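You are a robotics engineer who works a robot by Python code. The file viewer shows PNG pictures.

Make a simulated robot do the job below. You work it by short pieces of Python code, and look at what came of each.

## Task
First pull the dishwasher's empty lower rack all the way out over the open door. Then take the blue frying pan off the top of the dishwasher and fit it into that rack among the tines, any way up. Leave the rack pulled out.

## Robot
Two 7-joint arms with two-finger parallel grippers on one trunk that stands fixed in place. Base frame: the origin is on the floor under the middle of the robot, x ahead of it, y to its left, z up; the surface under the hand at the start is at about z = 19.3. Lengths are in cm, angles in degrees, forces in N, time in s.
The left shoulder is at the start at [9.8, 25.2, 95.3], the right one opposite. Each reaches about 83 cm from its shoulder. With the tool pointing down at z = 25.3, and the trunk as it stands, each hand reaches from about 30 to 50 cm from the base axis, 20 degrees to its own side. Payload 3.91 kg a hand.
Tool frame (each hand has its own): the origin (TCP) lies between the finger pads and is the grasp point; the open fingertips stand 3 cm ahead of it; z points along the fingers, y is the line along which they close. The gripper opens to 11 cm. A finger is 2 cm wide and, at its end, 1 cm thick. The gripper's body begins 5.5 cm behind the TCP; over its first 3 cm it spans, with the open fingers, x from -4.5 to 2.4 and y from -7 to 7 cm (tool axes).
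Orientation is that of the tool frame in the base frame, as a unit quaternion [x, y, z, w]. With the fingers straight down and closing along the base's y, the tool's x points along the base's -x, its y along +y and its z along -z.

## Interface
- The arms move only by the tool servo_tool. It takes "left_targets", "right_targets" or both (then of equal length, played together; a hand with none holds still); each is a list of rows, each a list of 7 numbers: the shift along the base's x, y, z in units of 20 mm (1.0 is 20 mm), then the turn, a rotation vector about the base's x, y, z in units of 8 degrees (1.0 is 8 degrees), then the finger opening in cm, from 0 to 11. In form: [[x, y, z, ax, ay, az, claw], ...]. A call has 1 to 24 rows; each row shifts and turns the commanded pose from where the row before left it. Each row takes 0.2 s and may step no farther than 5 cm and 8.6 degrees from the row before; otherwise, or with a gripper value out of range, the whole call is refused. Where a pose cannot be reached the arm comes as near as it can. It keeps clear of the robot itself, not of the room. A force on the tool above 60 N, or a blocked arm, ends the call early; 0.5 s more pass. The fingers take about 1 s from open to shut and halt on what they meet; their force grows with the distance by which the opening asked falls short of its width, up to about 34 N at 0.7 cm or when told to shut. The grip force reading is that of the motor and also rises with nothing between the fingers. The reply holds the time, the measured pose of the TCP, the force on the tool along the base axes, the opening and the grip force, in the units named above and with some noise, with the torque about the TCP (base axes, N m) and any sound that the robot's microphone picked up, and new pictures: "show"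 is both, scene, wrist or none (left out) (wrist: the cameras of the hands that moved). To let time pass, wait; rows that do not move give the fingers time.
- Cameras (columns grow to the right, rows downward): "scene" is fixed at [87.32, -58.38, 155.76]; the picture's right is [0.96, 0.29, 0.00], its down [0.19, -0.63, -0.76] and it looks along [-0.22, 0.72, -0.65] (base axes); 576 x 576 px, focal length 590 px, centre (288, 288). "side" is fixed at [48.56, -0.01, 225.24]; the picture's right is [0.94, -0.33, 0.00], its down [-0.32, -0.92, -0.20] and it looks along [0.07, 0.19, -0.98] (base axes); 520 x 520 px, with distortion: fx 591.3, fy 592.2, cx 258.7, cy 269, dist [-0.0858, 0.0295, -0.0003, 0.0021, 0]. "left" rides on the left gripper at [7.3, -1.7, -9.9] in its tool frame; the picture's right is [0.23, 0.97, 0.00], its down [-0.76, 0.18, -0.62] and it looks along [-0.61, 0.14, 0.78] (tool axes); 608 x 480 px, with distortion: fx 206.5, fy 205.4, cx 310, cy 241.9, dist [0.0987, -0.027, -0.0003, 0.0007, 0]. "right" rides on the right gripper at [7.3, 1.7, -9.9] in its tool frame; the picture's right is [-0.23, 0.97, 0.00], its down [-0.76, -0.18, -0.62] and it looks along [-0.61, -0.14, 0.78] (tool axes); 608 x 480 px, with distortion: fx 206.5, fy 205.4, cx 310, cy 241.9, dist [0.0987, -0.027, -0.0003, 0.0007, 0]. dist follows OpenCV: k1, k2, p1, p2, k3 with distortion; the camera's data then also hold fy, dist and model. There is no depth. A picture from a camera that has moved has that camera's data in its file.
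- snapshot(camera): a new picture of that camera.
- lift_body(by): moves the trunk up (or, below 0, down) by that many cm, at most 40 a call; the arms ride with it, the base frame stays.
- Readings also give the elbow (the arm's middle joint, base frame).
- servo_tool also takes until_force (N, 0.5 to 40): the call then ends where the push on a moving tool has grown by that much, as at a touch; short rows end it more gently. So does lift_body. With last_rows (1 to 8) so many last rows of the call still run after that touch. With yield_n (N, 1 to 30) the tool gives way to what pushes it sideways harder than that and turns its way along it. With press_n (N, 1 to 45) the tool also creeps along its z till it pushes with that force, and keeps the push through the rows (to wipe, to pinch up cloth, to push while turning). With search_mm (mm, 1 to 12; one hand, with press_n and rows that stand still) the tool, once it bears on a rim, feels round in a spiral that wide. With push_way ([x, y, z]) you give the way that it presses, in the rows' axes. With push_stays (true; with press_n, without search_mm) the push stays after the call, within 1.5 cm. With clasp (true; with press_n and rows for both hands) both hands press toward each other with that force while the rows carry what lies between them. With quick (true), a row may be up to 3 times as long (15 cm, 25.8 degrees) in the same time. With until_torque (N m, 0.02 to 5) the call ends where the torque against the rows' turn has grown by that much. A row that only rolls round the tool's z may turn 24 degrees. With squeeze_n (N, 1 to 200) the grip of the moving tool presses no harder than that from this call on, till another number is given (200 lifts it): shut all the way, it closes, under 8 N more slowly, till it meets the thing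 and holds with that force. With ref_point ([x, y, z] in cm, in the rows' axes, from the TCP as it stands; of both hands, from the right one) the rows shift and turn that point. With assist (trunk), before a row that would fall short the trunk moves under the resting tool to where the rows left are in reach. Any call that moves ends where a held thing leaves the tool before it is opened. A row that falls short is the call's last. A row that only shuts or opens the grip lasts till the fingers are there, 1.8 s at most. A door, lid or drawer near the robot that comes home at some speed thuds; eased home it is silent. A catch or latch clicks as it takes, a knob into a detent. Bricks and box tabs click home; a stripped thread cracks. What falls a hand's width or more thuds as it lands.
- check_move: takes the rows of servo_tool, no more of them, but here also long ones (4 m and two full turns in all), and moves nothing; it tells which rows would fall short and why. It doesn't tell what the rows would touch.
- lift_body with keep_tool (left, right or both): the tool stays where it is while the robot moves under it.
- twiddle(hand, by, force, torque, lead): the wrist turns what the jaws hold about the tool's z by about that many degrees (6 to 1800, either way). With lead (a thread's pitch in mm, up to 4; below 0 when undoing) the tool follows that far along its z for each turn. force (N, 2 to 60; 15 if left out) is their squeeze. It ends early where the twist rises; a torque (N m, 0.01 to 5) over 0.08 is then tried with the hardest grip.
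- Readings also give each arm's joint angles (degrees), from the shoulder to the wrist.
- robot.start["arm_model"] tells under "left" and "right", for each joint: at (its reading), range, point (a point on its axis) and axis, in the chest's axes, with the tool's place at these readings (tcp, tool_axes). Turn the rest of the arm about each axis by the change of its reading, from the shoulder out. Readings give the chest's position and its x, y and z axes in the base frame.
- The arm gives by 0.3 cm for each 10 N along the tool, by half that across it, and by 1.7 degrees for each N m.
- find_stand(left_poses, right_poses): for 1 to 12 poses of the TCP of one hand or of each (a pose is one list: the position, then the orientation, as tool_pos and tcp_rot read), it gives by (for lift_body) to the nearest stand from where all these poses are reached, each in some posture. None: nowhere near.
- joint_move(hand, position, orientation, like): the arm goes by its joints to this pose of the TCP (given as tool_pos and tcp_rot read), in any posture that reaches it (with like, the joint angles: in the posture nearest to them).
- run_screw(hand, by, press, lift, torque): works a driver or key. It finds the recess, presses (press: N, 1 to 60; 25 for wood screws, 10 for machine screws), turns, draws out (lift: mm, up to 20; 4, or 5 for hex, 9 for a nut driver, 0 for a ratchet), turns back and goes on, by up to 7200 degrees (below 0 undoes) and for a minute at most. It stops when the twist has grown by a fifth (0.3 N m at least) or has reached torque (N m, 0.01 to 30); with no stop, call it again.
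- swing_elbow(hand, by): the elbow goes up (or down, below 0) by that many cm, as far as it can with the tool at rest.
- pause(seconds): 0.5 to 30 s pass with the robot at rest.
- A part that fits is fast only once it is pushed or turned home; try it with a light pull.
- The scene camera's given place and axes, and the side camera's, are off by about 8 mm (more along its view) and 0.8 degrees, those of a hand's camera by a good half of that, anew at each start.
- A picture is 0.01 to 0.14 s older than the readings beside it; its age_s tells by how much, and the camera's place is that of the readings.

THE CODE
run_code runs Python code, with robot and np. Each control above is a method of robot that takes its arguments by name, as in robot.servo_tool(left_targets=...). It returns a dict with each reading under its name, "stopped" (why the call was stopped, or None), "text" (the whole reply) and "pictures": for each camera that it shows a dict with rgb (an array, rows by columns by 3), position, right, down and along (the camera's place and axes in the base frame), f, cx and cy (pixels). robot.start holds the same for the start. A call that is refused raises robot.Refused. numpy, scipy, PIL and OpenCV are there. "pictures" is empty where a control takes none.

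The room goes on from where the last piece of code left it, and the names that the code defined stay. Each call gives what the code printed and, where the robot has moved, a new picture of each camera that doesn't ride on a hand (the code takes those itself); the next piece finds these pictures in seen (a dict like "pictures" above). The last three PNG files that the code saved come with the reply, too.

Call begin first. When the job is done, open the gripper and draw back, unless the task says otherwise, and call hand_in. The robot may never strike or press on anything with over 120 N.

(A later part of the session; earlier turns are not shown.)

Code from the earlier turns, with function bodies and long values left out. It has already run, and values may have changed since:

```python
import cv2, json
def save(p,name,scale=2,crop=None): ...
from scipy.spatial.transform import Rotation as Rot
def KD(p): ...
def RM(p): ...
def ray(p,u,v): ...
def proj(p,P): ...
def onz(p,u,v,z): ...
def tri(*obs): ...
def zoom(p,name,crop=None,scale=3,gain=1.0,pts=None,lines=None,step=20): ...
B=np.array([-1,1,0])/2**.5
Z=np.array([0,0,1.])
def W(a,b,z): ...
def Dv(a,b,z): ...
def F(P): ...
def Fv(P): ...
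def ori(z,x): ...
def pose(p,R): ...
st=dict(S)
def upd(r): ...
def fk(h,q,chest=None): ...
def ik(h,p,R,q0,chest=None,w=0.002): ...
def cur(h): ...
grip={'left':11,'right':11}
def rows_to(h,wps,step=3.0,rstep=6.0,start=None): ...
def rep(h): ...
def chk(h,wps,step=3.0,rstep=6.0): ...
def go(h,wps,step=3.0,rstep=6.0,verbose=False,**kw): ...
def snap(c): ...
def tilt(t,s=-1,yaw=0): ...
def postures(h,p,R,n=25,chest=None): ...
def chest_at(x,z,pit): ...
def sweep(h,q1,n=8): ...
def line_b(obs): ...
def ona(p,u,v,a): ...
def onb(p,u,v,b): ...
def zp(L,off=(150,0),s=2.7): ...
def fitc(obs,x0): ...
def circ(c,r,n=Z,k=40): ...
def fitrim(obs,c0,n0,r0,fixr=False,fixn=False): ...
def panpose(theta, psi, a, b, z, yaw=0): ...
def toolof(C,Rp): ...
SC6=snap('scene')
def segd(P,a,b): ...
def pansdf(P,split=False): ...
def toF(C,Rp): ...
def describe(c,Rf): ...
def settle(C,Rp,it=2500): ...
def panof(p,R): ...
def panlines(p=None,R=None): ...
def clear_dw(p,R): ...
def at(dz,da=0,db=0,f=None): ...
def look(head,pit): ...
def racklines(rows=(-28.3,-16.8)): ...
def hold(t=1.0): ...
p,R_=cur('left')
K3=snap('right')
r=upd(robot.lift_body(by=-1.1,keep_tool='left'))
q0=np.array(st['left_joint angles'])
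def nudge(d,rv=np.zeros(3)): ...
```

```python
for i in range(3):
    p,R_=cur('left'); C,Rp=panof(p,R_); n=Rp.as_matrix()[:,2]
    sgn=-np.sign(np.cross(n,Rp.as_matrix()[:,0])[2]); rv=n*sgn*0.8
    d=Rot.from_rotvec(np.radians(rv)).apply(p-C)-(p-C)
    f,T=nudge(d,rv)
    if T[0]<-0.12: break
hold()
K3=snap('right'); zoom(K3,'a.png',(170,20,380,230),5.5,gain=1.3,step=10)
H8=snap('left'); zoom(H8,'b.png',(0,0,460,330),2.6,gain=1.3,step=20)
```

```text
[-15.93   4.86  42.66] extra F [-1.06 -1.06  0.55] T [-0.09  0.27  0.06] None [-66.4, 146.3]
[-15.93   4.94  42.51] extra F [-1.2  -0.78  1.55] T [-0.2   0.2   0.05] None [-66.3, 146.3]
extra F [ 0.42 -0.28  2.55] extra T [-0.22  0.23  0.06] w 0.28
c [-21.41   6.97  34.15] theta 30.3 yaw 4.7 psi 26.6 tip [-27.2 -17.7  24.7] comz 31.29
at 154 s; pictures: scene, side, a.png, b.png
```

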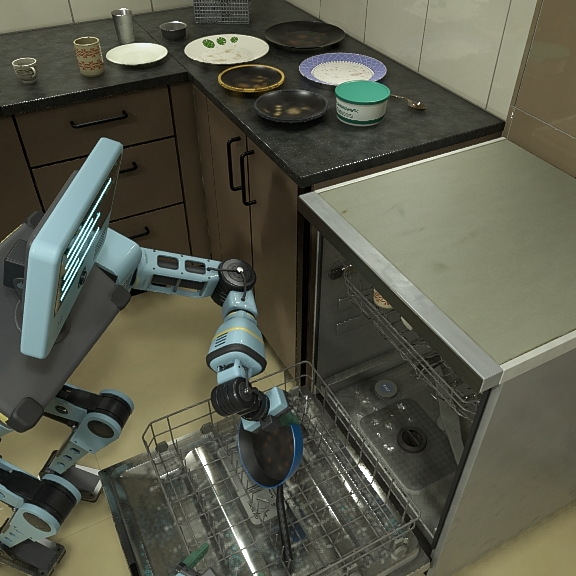

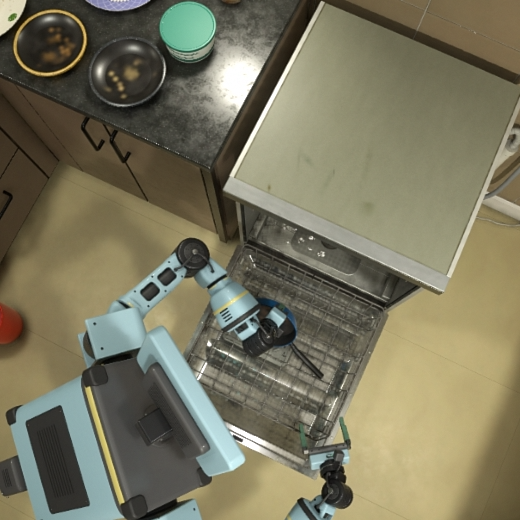

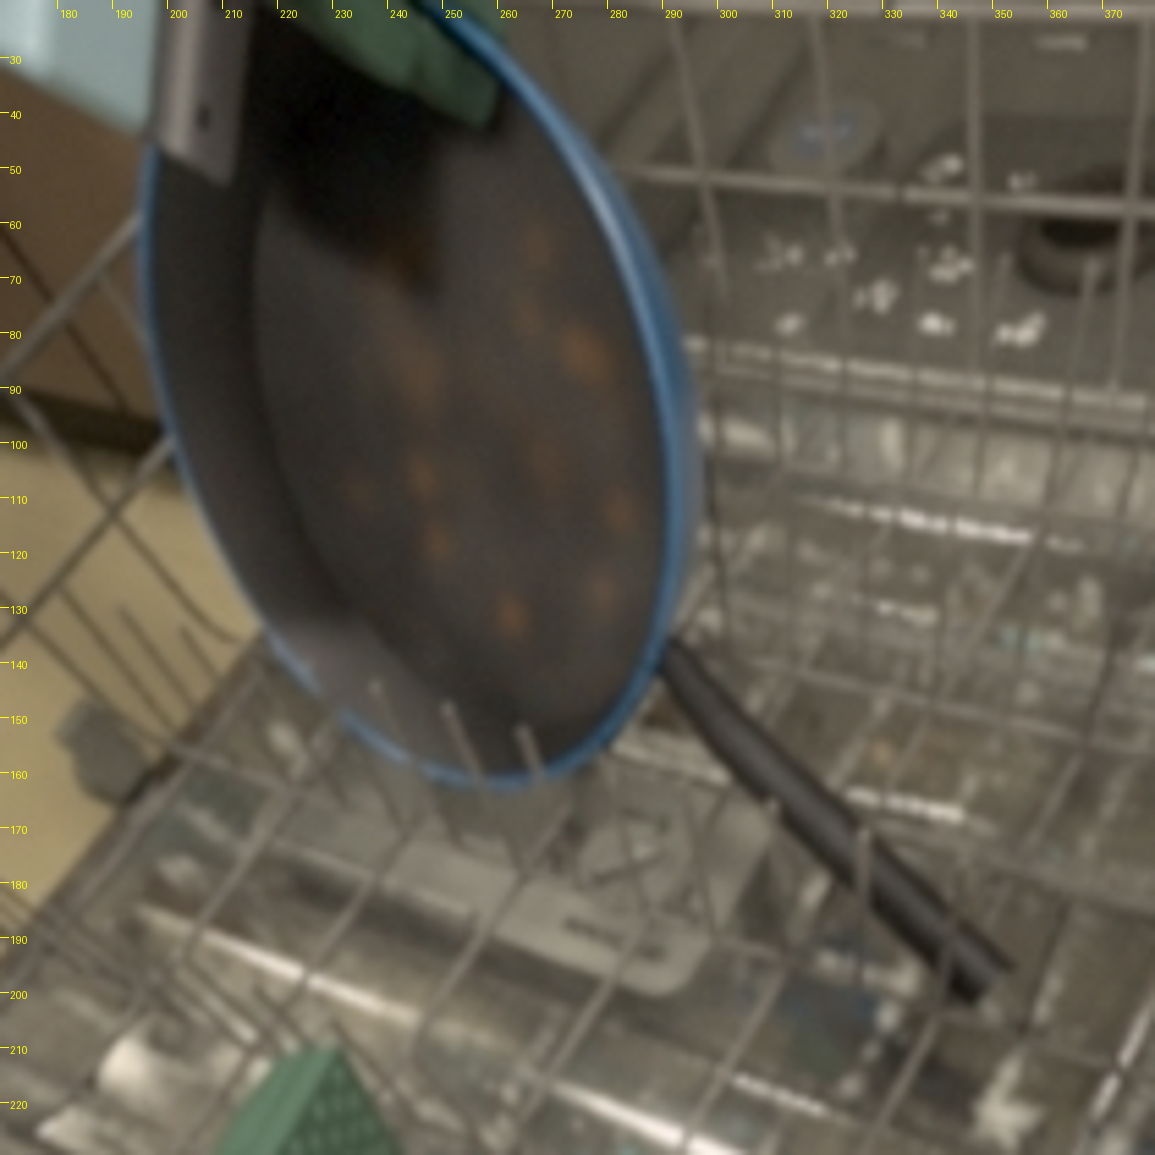

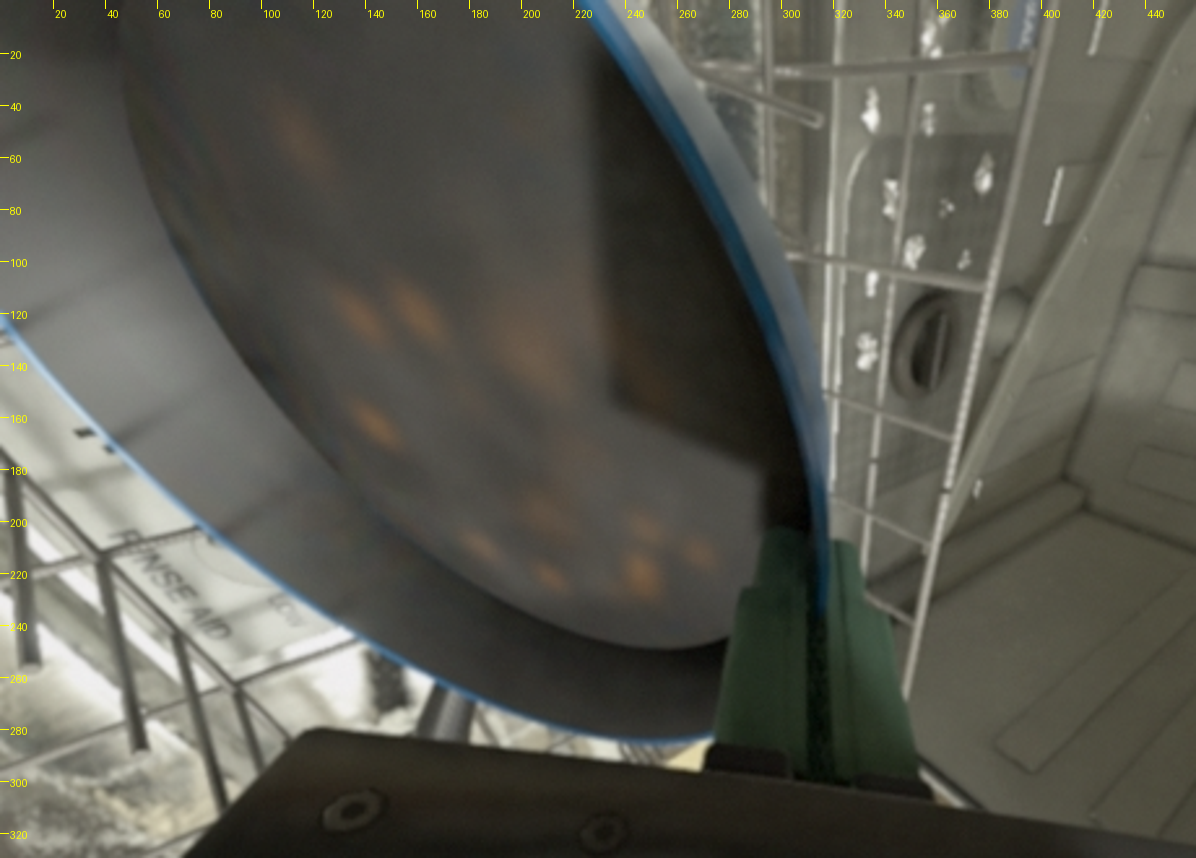

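```python
for g in (0.7,1.2,1.7,2.4):
    r=upd(robot.servo_tool(left_targets=[[0,0,0,0,0,0,g]]+[[0,0,0,0,0,0,g]]*4)); grip['left']=g
    print(g,st['left_width'],st['left_finger_force'],Fv(st['left_contact_force']),Fv(st['left_ft_torque']),r['stopped'],[l for l in r['text'].split('\n') if 'sound' in l or 'heard' in l])
r=upd(robot.pause(seconds=1.0)); rep('left')
K4=snap('right'); zoom(K4,'a.png',(170,20,380,230),5.5,gain=1.3,step=10)
H9=snap('left'); zoom(H9,'b.png',(0,0,460,330),2.6,gain=1.3,step=20)
```

```text
0.7 0.81 1.7 [-2.62  1.77 -1.6 ] [0.01 0.07 0.05] None []
1.2 1.25 1.0 [-1.27  0.57 -1.3 ] [-0.01  0.06  0.  ] None []
1.7 1.76 0.6 [-1.13 -0.28 -0.4 ] [ 0.    0.   -0.06] None []
2.4 2.46 0.1 [-0.   -0.42  0.  ] [-0.01  0.05  0.  ] None []
left t 160.2 abz [-16.02   4.83  42.5 ] z [ 0.66 -0.04 -0.75] x [0.19 0.97 0.11] F(abz) [ 0.28 -0.85  0.1 ] T [0.   0.01 0.01] w 2.46 0.0 
   q [-66.1, 146.7, 88.7, 105.9, 29.7, -100.2, 14.9] elb [-15.9   33.37  62.44] stopped None
at 160 s; pictures: scene, side, a.png, b.png
```

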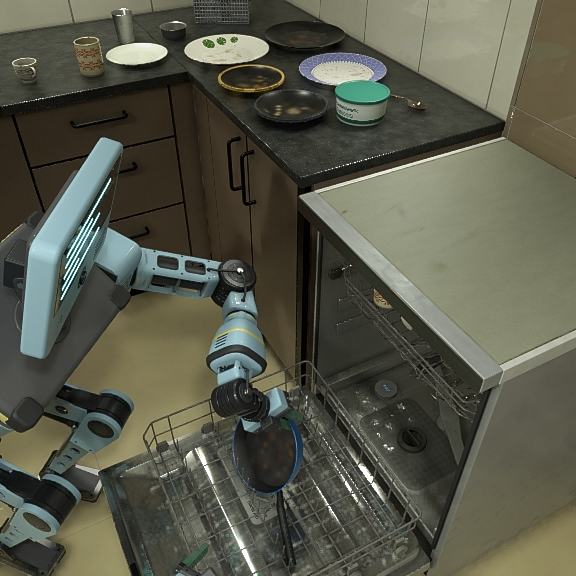

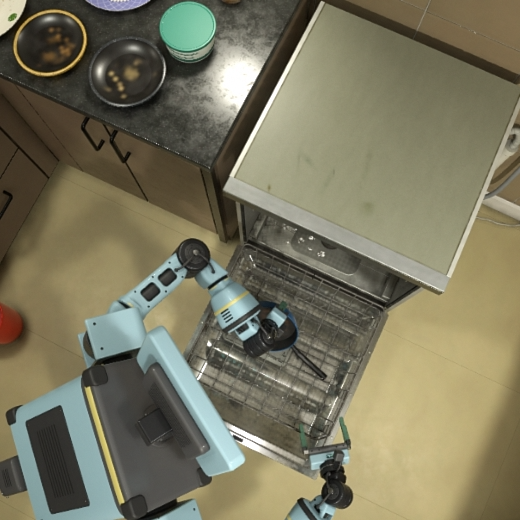

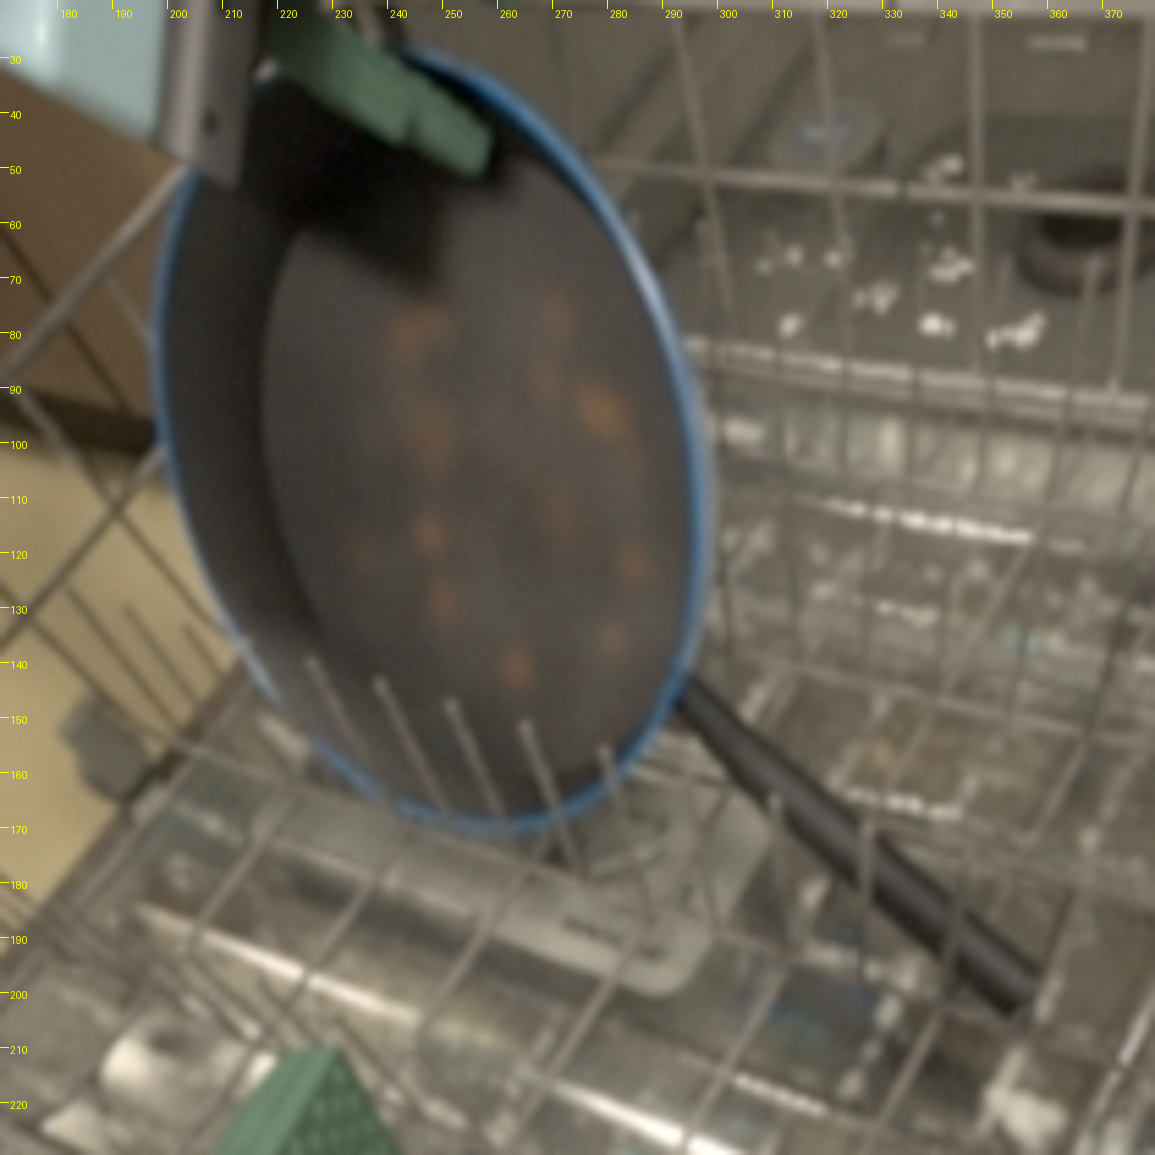

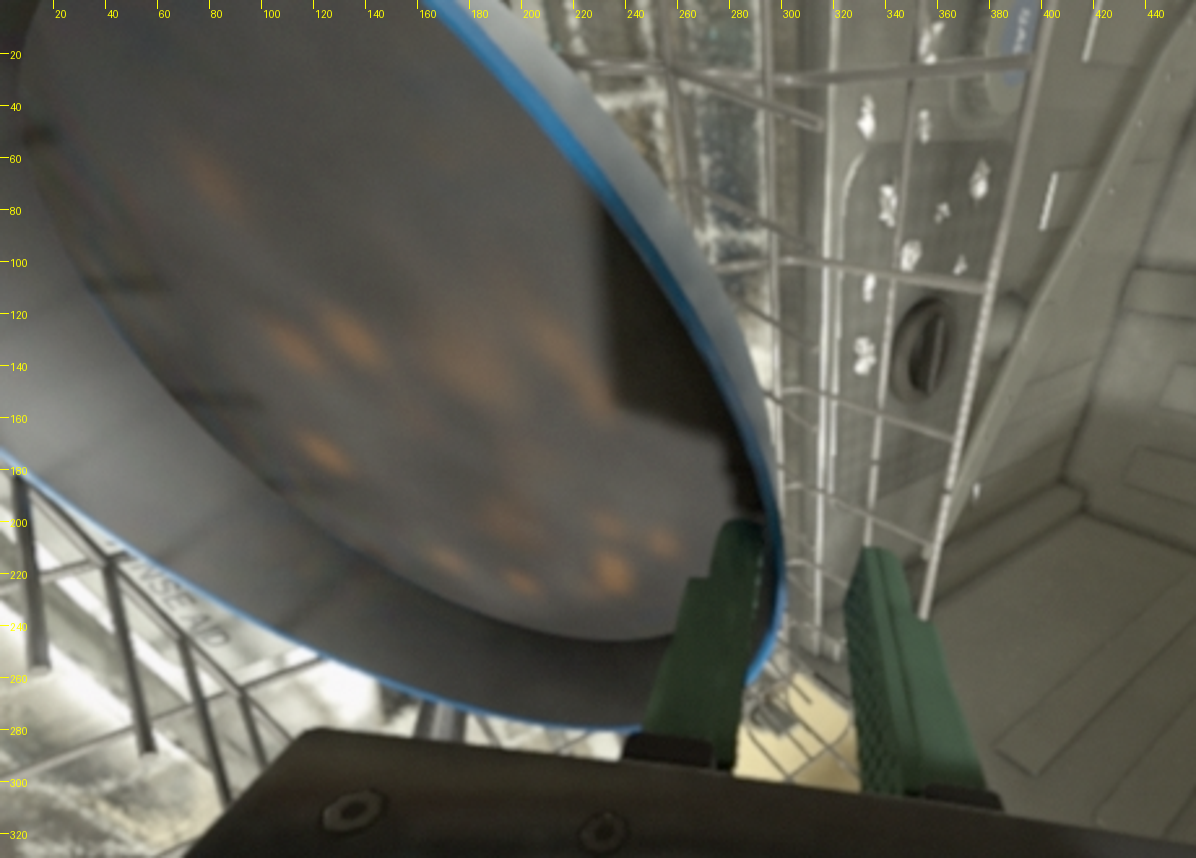

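```python
r=upd(robot.servo_tool(left_targets=[[0,0,0,0,0,0,3.4]]*5)); grip['left']=3.4; rep('left')
p,R_=cur('left'); zt=R_.as_matrix()[:,2]
wp=[(p-4.5*zt+0.6*Z+0.6*B,None),(p-6*zt+7*Z+3*B,None)]
r=chk('left',wp,step=0.7)
if 'every row' in r['text']:
    r=go('left',wp[:1],step=0.5,until_force=3.5)
    if not r['stopped']: r=go('left',wp[1:],step=1)
K5=snap('right'); zoom(K5,'a.png',(170,20,380,230),5.5,gain=1.3,step=10)
H10=snap('left'); zoom(H10,'b.png',(0,0,460,330),2.6,gain=1.3,step=20)
```

```text
left t 162.0 abz [-16.02   4.83  42.5 ] z [ 0.66 -0.04 -0.75] x [0.19 0.97 0.11] F(abz) [ 0.64 -0.35  0.  ] T [ 0.02  0.04 -0.02] w 3.47 0.1 
   q [-66.1, 146.7, 88.7, 105.9, 29.7, -100.2, 14.9] elb [-15.9   33.37  62.44] stopped None
every row is in reach
["left joints allow a turn about the tool's z of: [190.0, -150.0]"]
left t 164.9 abz [-18.81   5.78  46.51] z [ 0.66 -0.05 -0.75] x [0.2  0.97 0.11] F(abz) [-0.57  0.57 -0.4 ] T [-0.01  0.04  0.05] w 3.47 0.0 
   q [-62.2, 146.7, 88.6, 113.6, 34.2, -107.1, 18.3] elb [-15.29  32.89  64.56] stopped None
["left joints allow a turn about the tool's z of: [200.0, -150.0]"]
left t 166.9 abz [-20.03   7.93  53.86] z [ 0.66 -0.04 -0.75] x [0.19 0.97 0.11] F(abz) [-0.99  0.14 -0.4 ] T [-0.04 -0.01  0.01] w 3.47 0.1 
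   q [-44.6, 144.5, 80.2, 123.0, 49.9, -107.8, 26.5] elb [-14.16  33.07  72.98] stopped None
at 167 s; pictures: scene, side, a.png, b.png
```

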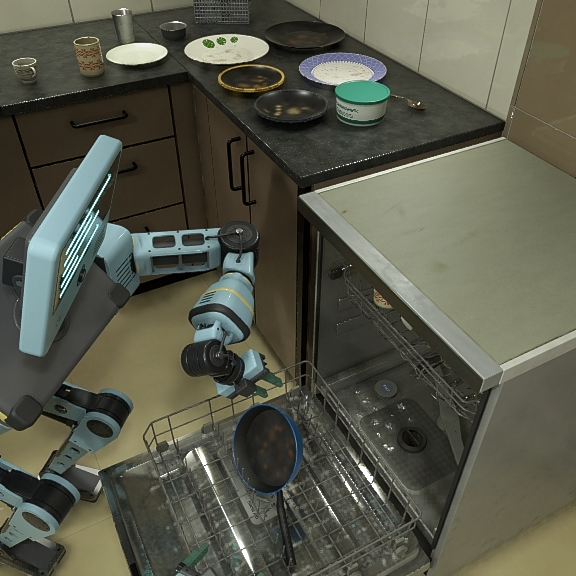

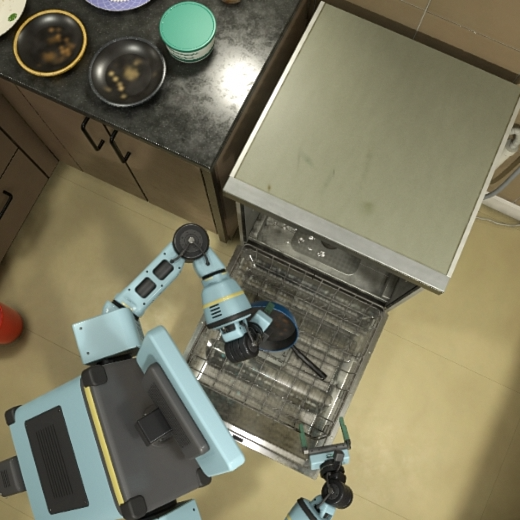

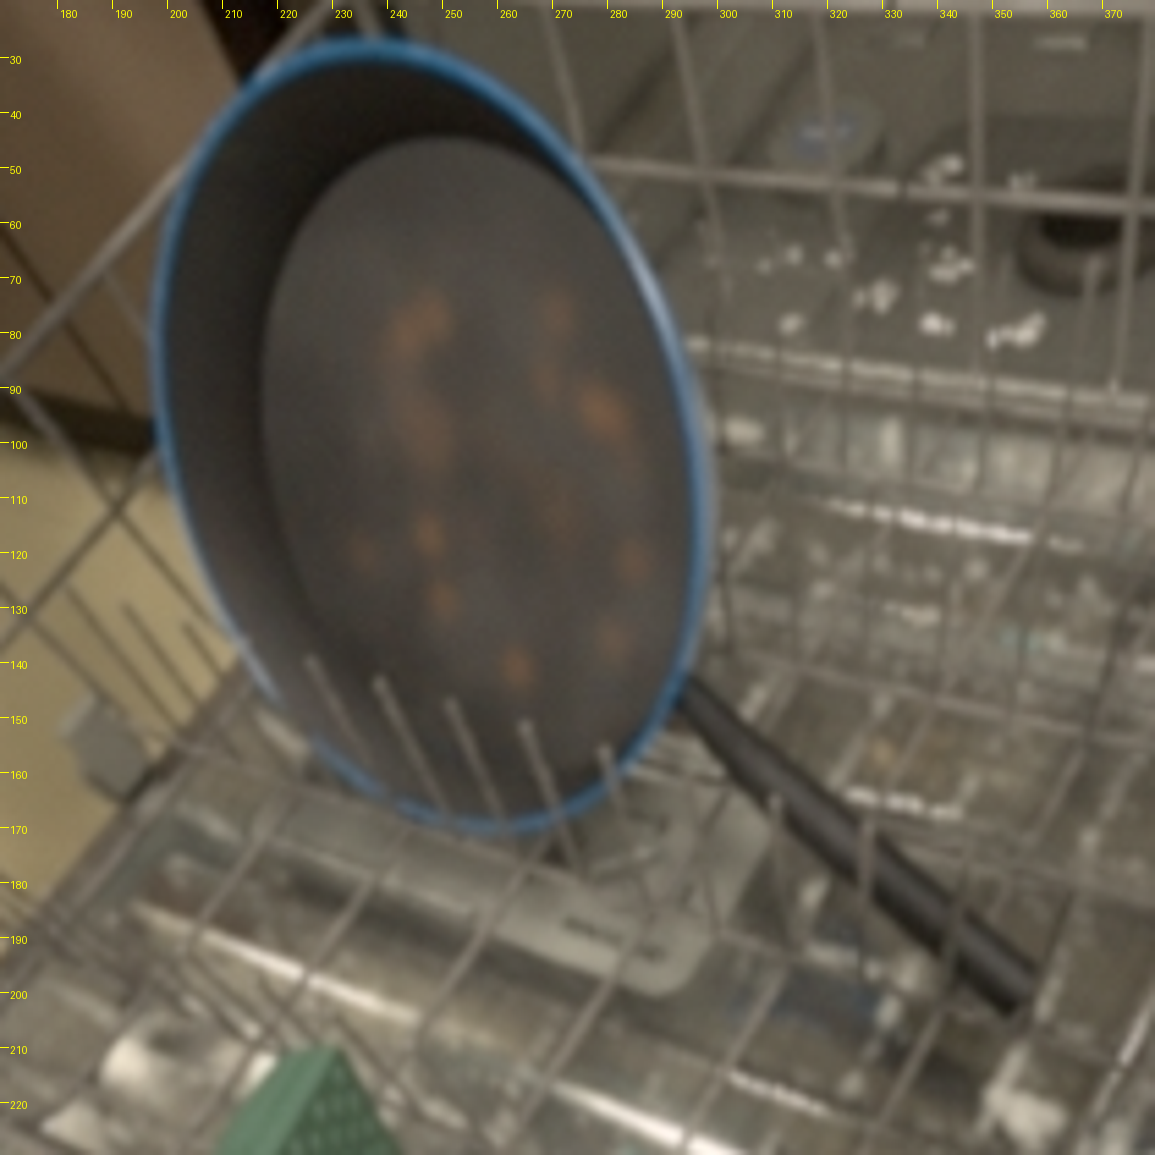

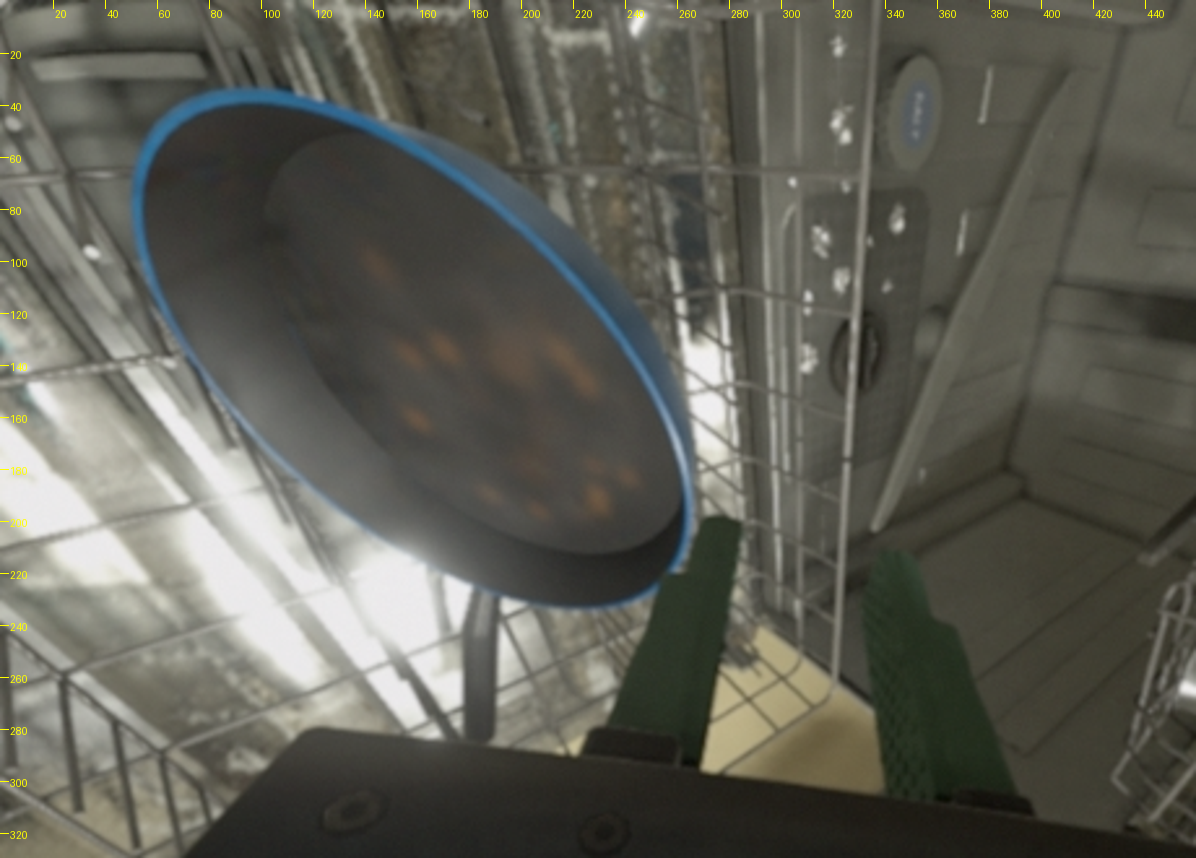

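```python
h10=[(x/2.6-.5,y/2.6-.5) for x,y in [(250,94),(380,130),(500,205),(610,320),(678,450),(682,545),(600,607),(480,590),(350,520),(240,420),(160,300),(140,190),(175,118)]]
k5=[(x/5.5+170-.5,y/5.5+20-.5) for x,y in [(370,45),(500,92),(600,200),(670,340),(702,500),(685,670),(610,790),(500,828),(390,797),(255,660),(185,520),(155,350),(185,185),(260,80)]]
cF,nF,rF,res=fitrim([(H10,*q) for q in h10]+[(K5,*q) for q in k5],W(-22,6,34),Dv(-.8,-.1,.6),10.3)
tip,e=tri((H10,480/2.6-.5,735/2.6-.5),(K5,1027/5.5+169.5,995/5.5+19.5)); print('handle tip',F(tip),e)
base=np.array([F(x) for x in circ(cF-4.1*nF,9.1,nF)]); rim=np.array([F(x) for x in circ(cF,rF,nF)])
print('lean',np.degrees(np.arcsin(nF[2])),'extent',np.minimum(base.min(0),rim.min(0)),np.maximum(base.max(0),rim.max(0)))
grip['left']=11
wp=[(W(-20,20,64),tilt(65,1))]; r=chk('left',wp)
if 'every row' in r['text']: go('left',wp,step=2)
r=upd(robot.lift_body(by=15)); print(r['stopped']); rep('left'); rep('right')
r=upd(robot.pause(seconds=3))
SCF=snap('scene'); SDF=snap('side')
zoom(SCF,'a.png',(130,340,440,576),4,gain=1.3,step=20)
g=lambda p:cv2.GaussianBlur(cv2.cvtColor(np.asarray(p['rgb']).astype(np.uint8),cv2.COLOR_RGB2GRAY),(0,0),0.7)
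ov=np.dstack([g(SC6),g(SCF),g(SCF)]); zoom({'rgb':ov},'b.png',(130,340,440,576),4,gain=1.3,step=20)
zoom(SDF,'c.png',(150,220,420,490),4,gain=1.2,step=20)
```

```text
c [-22.06   6.19  33.33] n [-0.79 -0.13  0.6 ] r 10.36 rms px 1.27
handle tip [-27.15 -17.88  25.04] [0.33, 0.33]
lean 36.558816463211464 extent [-28.37  -4.07  23.58] [-13.26  16.45  41.64]
every row is in reach
["left joints allow a turn about the tool's z of: [200.0, -140.0]"]
left t 169.0 abz [-19.91  20.15  64.13] z [ 0.42 -0.01 -0.91] x [ 0.    1.   -0.01] F(abz) [-0.28  1.27 -0.5 ] T [-0.04  0.    0.01] w 11.0 0.1 
   q [-20.3, 120.4, 80.6, 137.7, 83.1, -100.9, 29.9] elb [-14.09  47.68  81.45] stopped None
None
left t 171.4 abz [-20.03  20.1   79.21] z [ 0.42 -0.   -0.91] x [0. 1. 0.] F(abz) [ 0.78 -0.49  0.2 ] T [-0.   -0.01 -0.02] w 11.0 0.0 
   q [5.3, 136.1, 40.1, 129.4, 91.4, -73.4, 26.6] elb [-21.97  47.85 108.65] stopped None
right t 171.4 abz [-42.9  -21.96  61.37] z [ 0.72  0.51 -0.47] x [0.39 0.27 0.88] F(abz) [ 0.85 -0.14  1.  ] T [ 0.01  0.   -0.02] w 10.97 0.1 
   q [79.5, 36.2, -36.8, 80.2, -76.5, 65.4, -67.8] elb [-84.21 -17.5   69.34] stopped None
at 174 s; pictures: scene, side, a.png, b.png, c.png
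```

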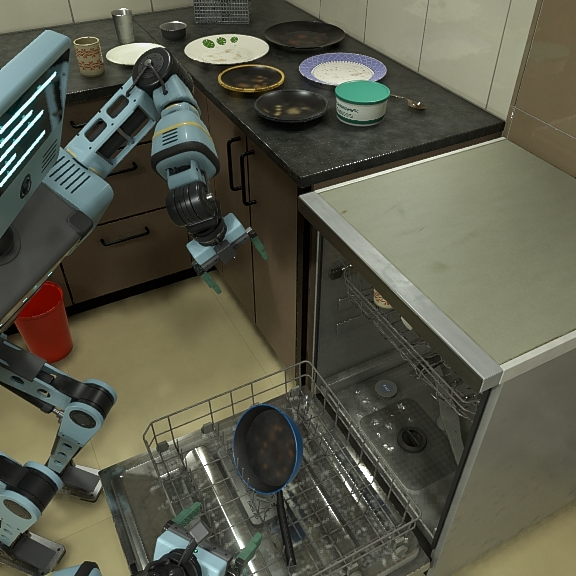

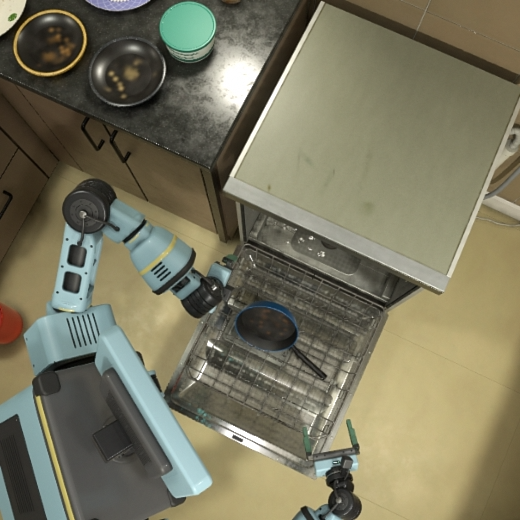

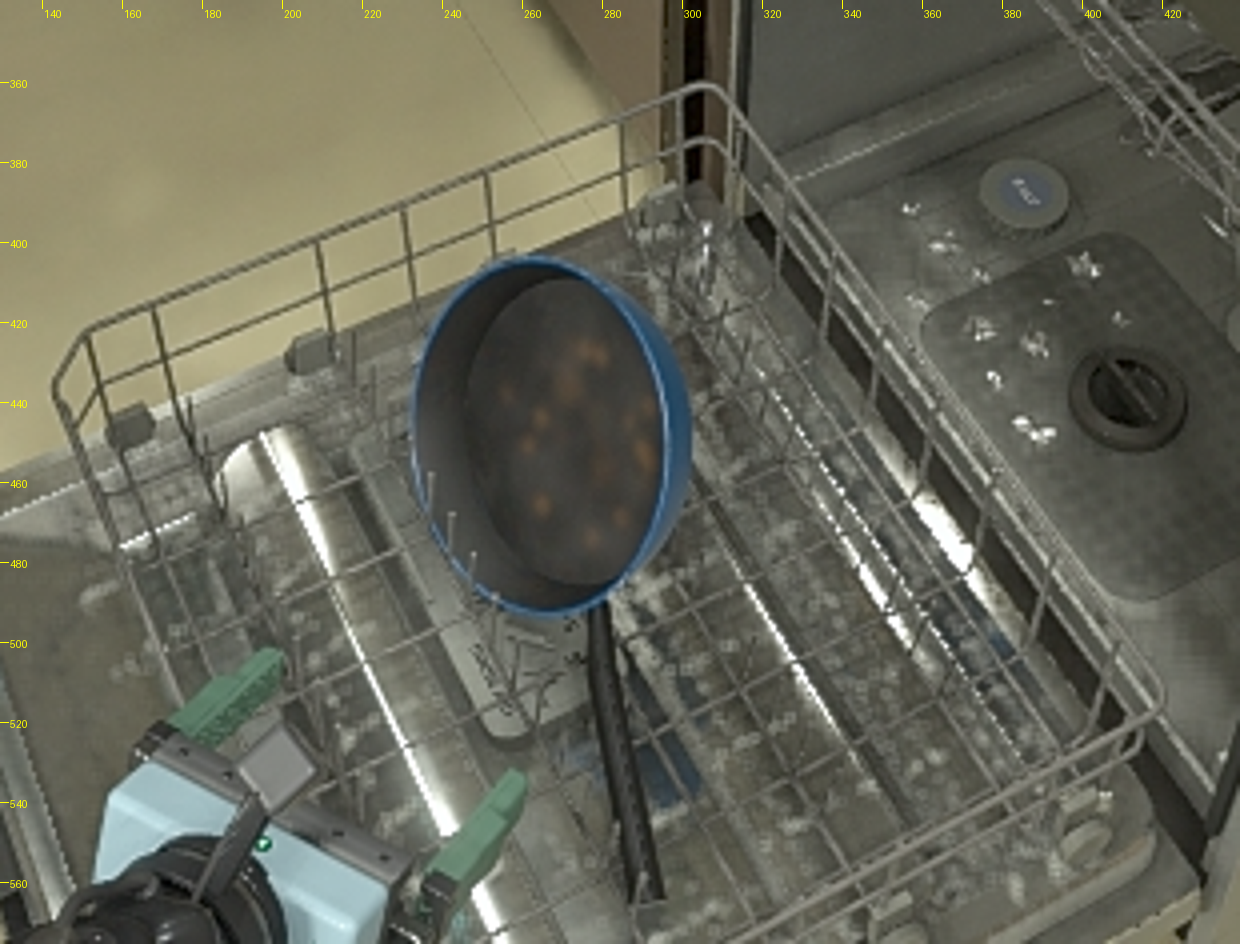

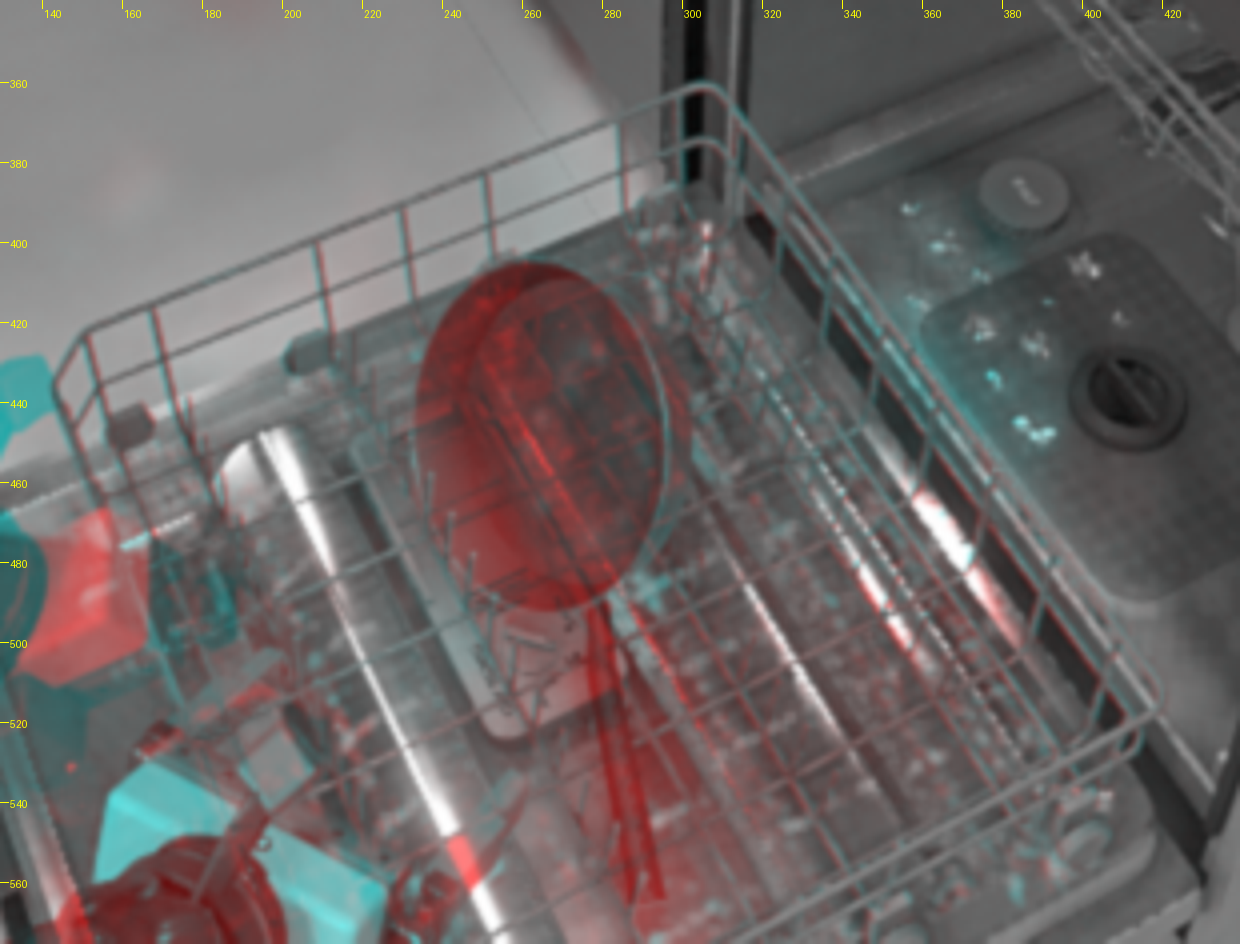

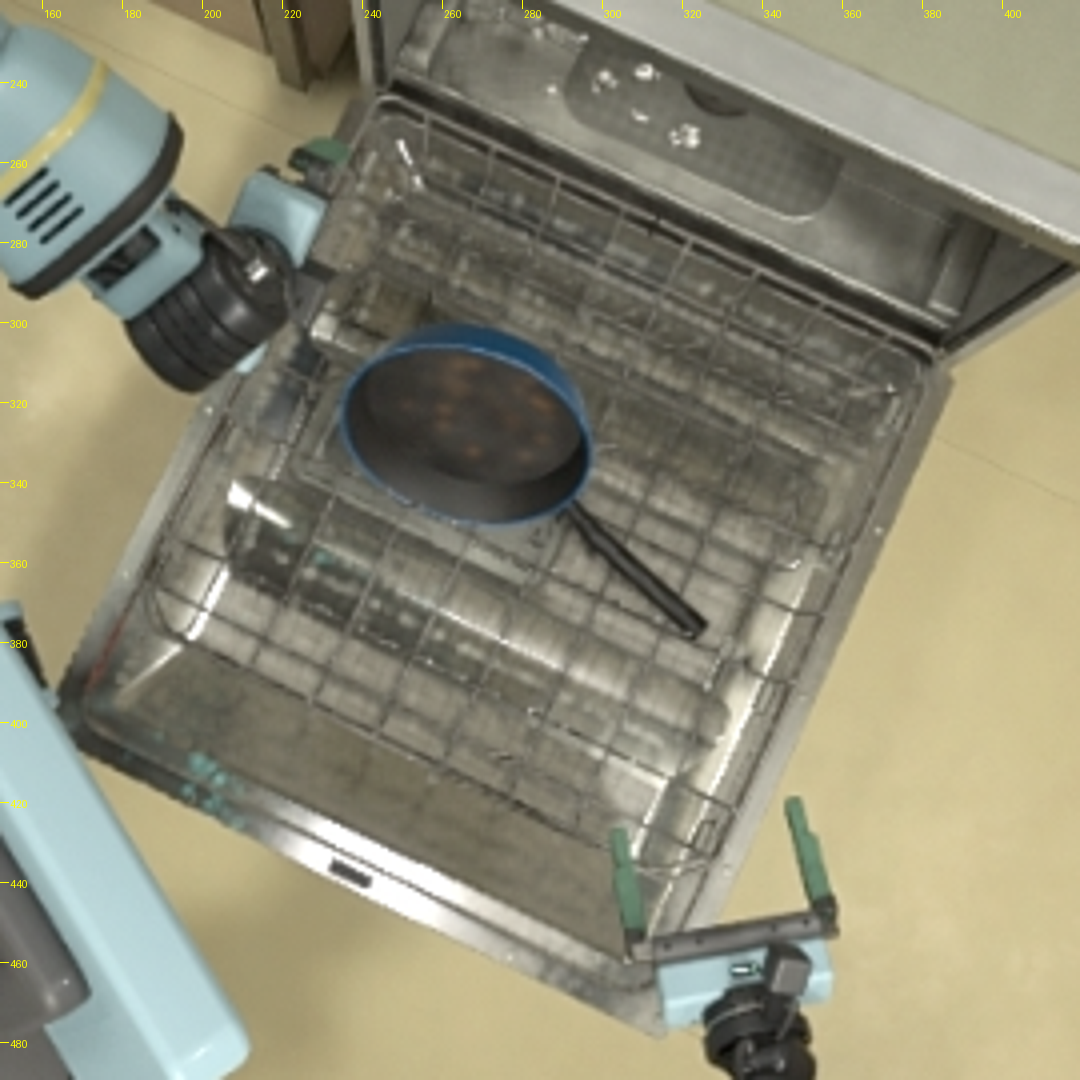

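Request:
hand_in()

```text
Handed in.
```

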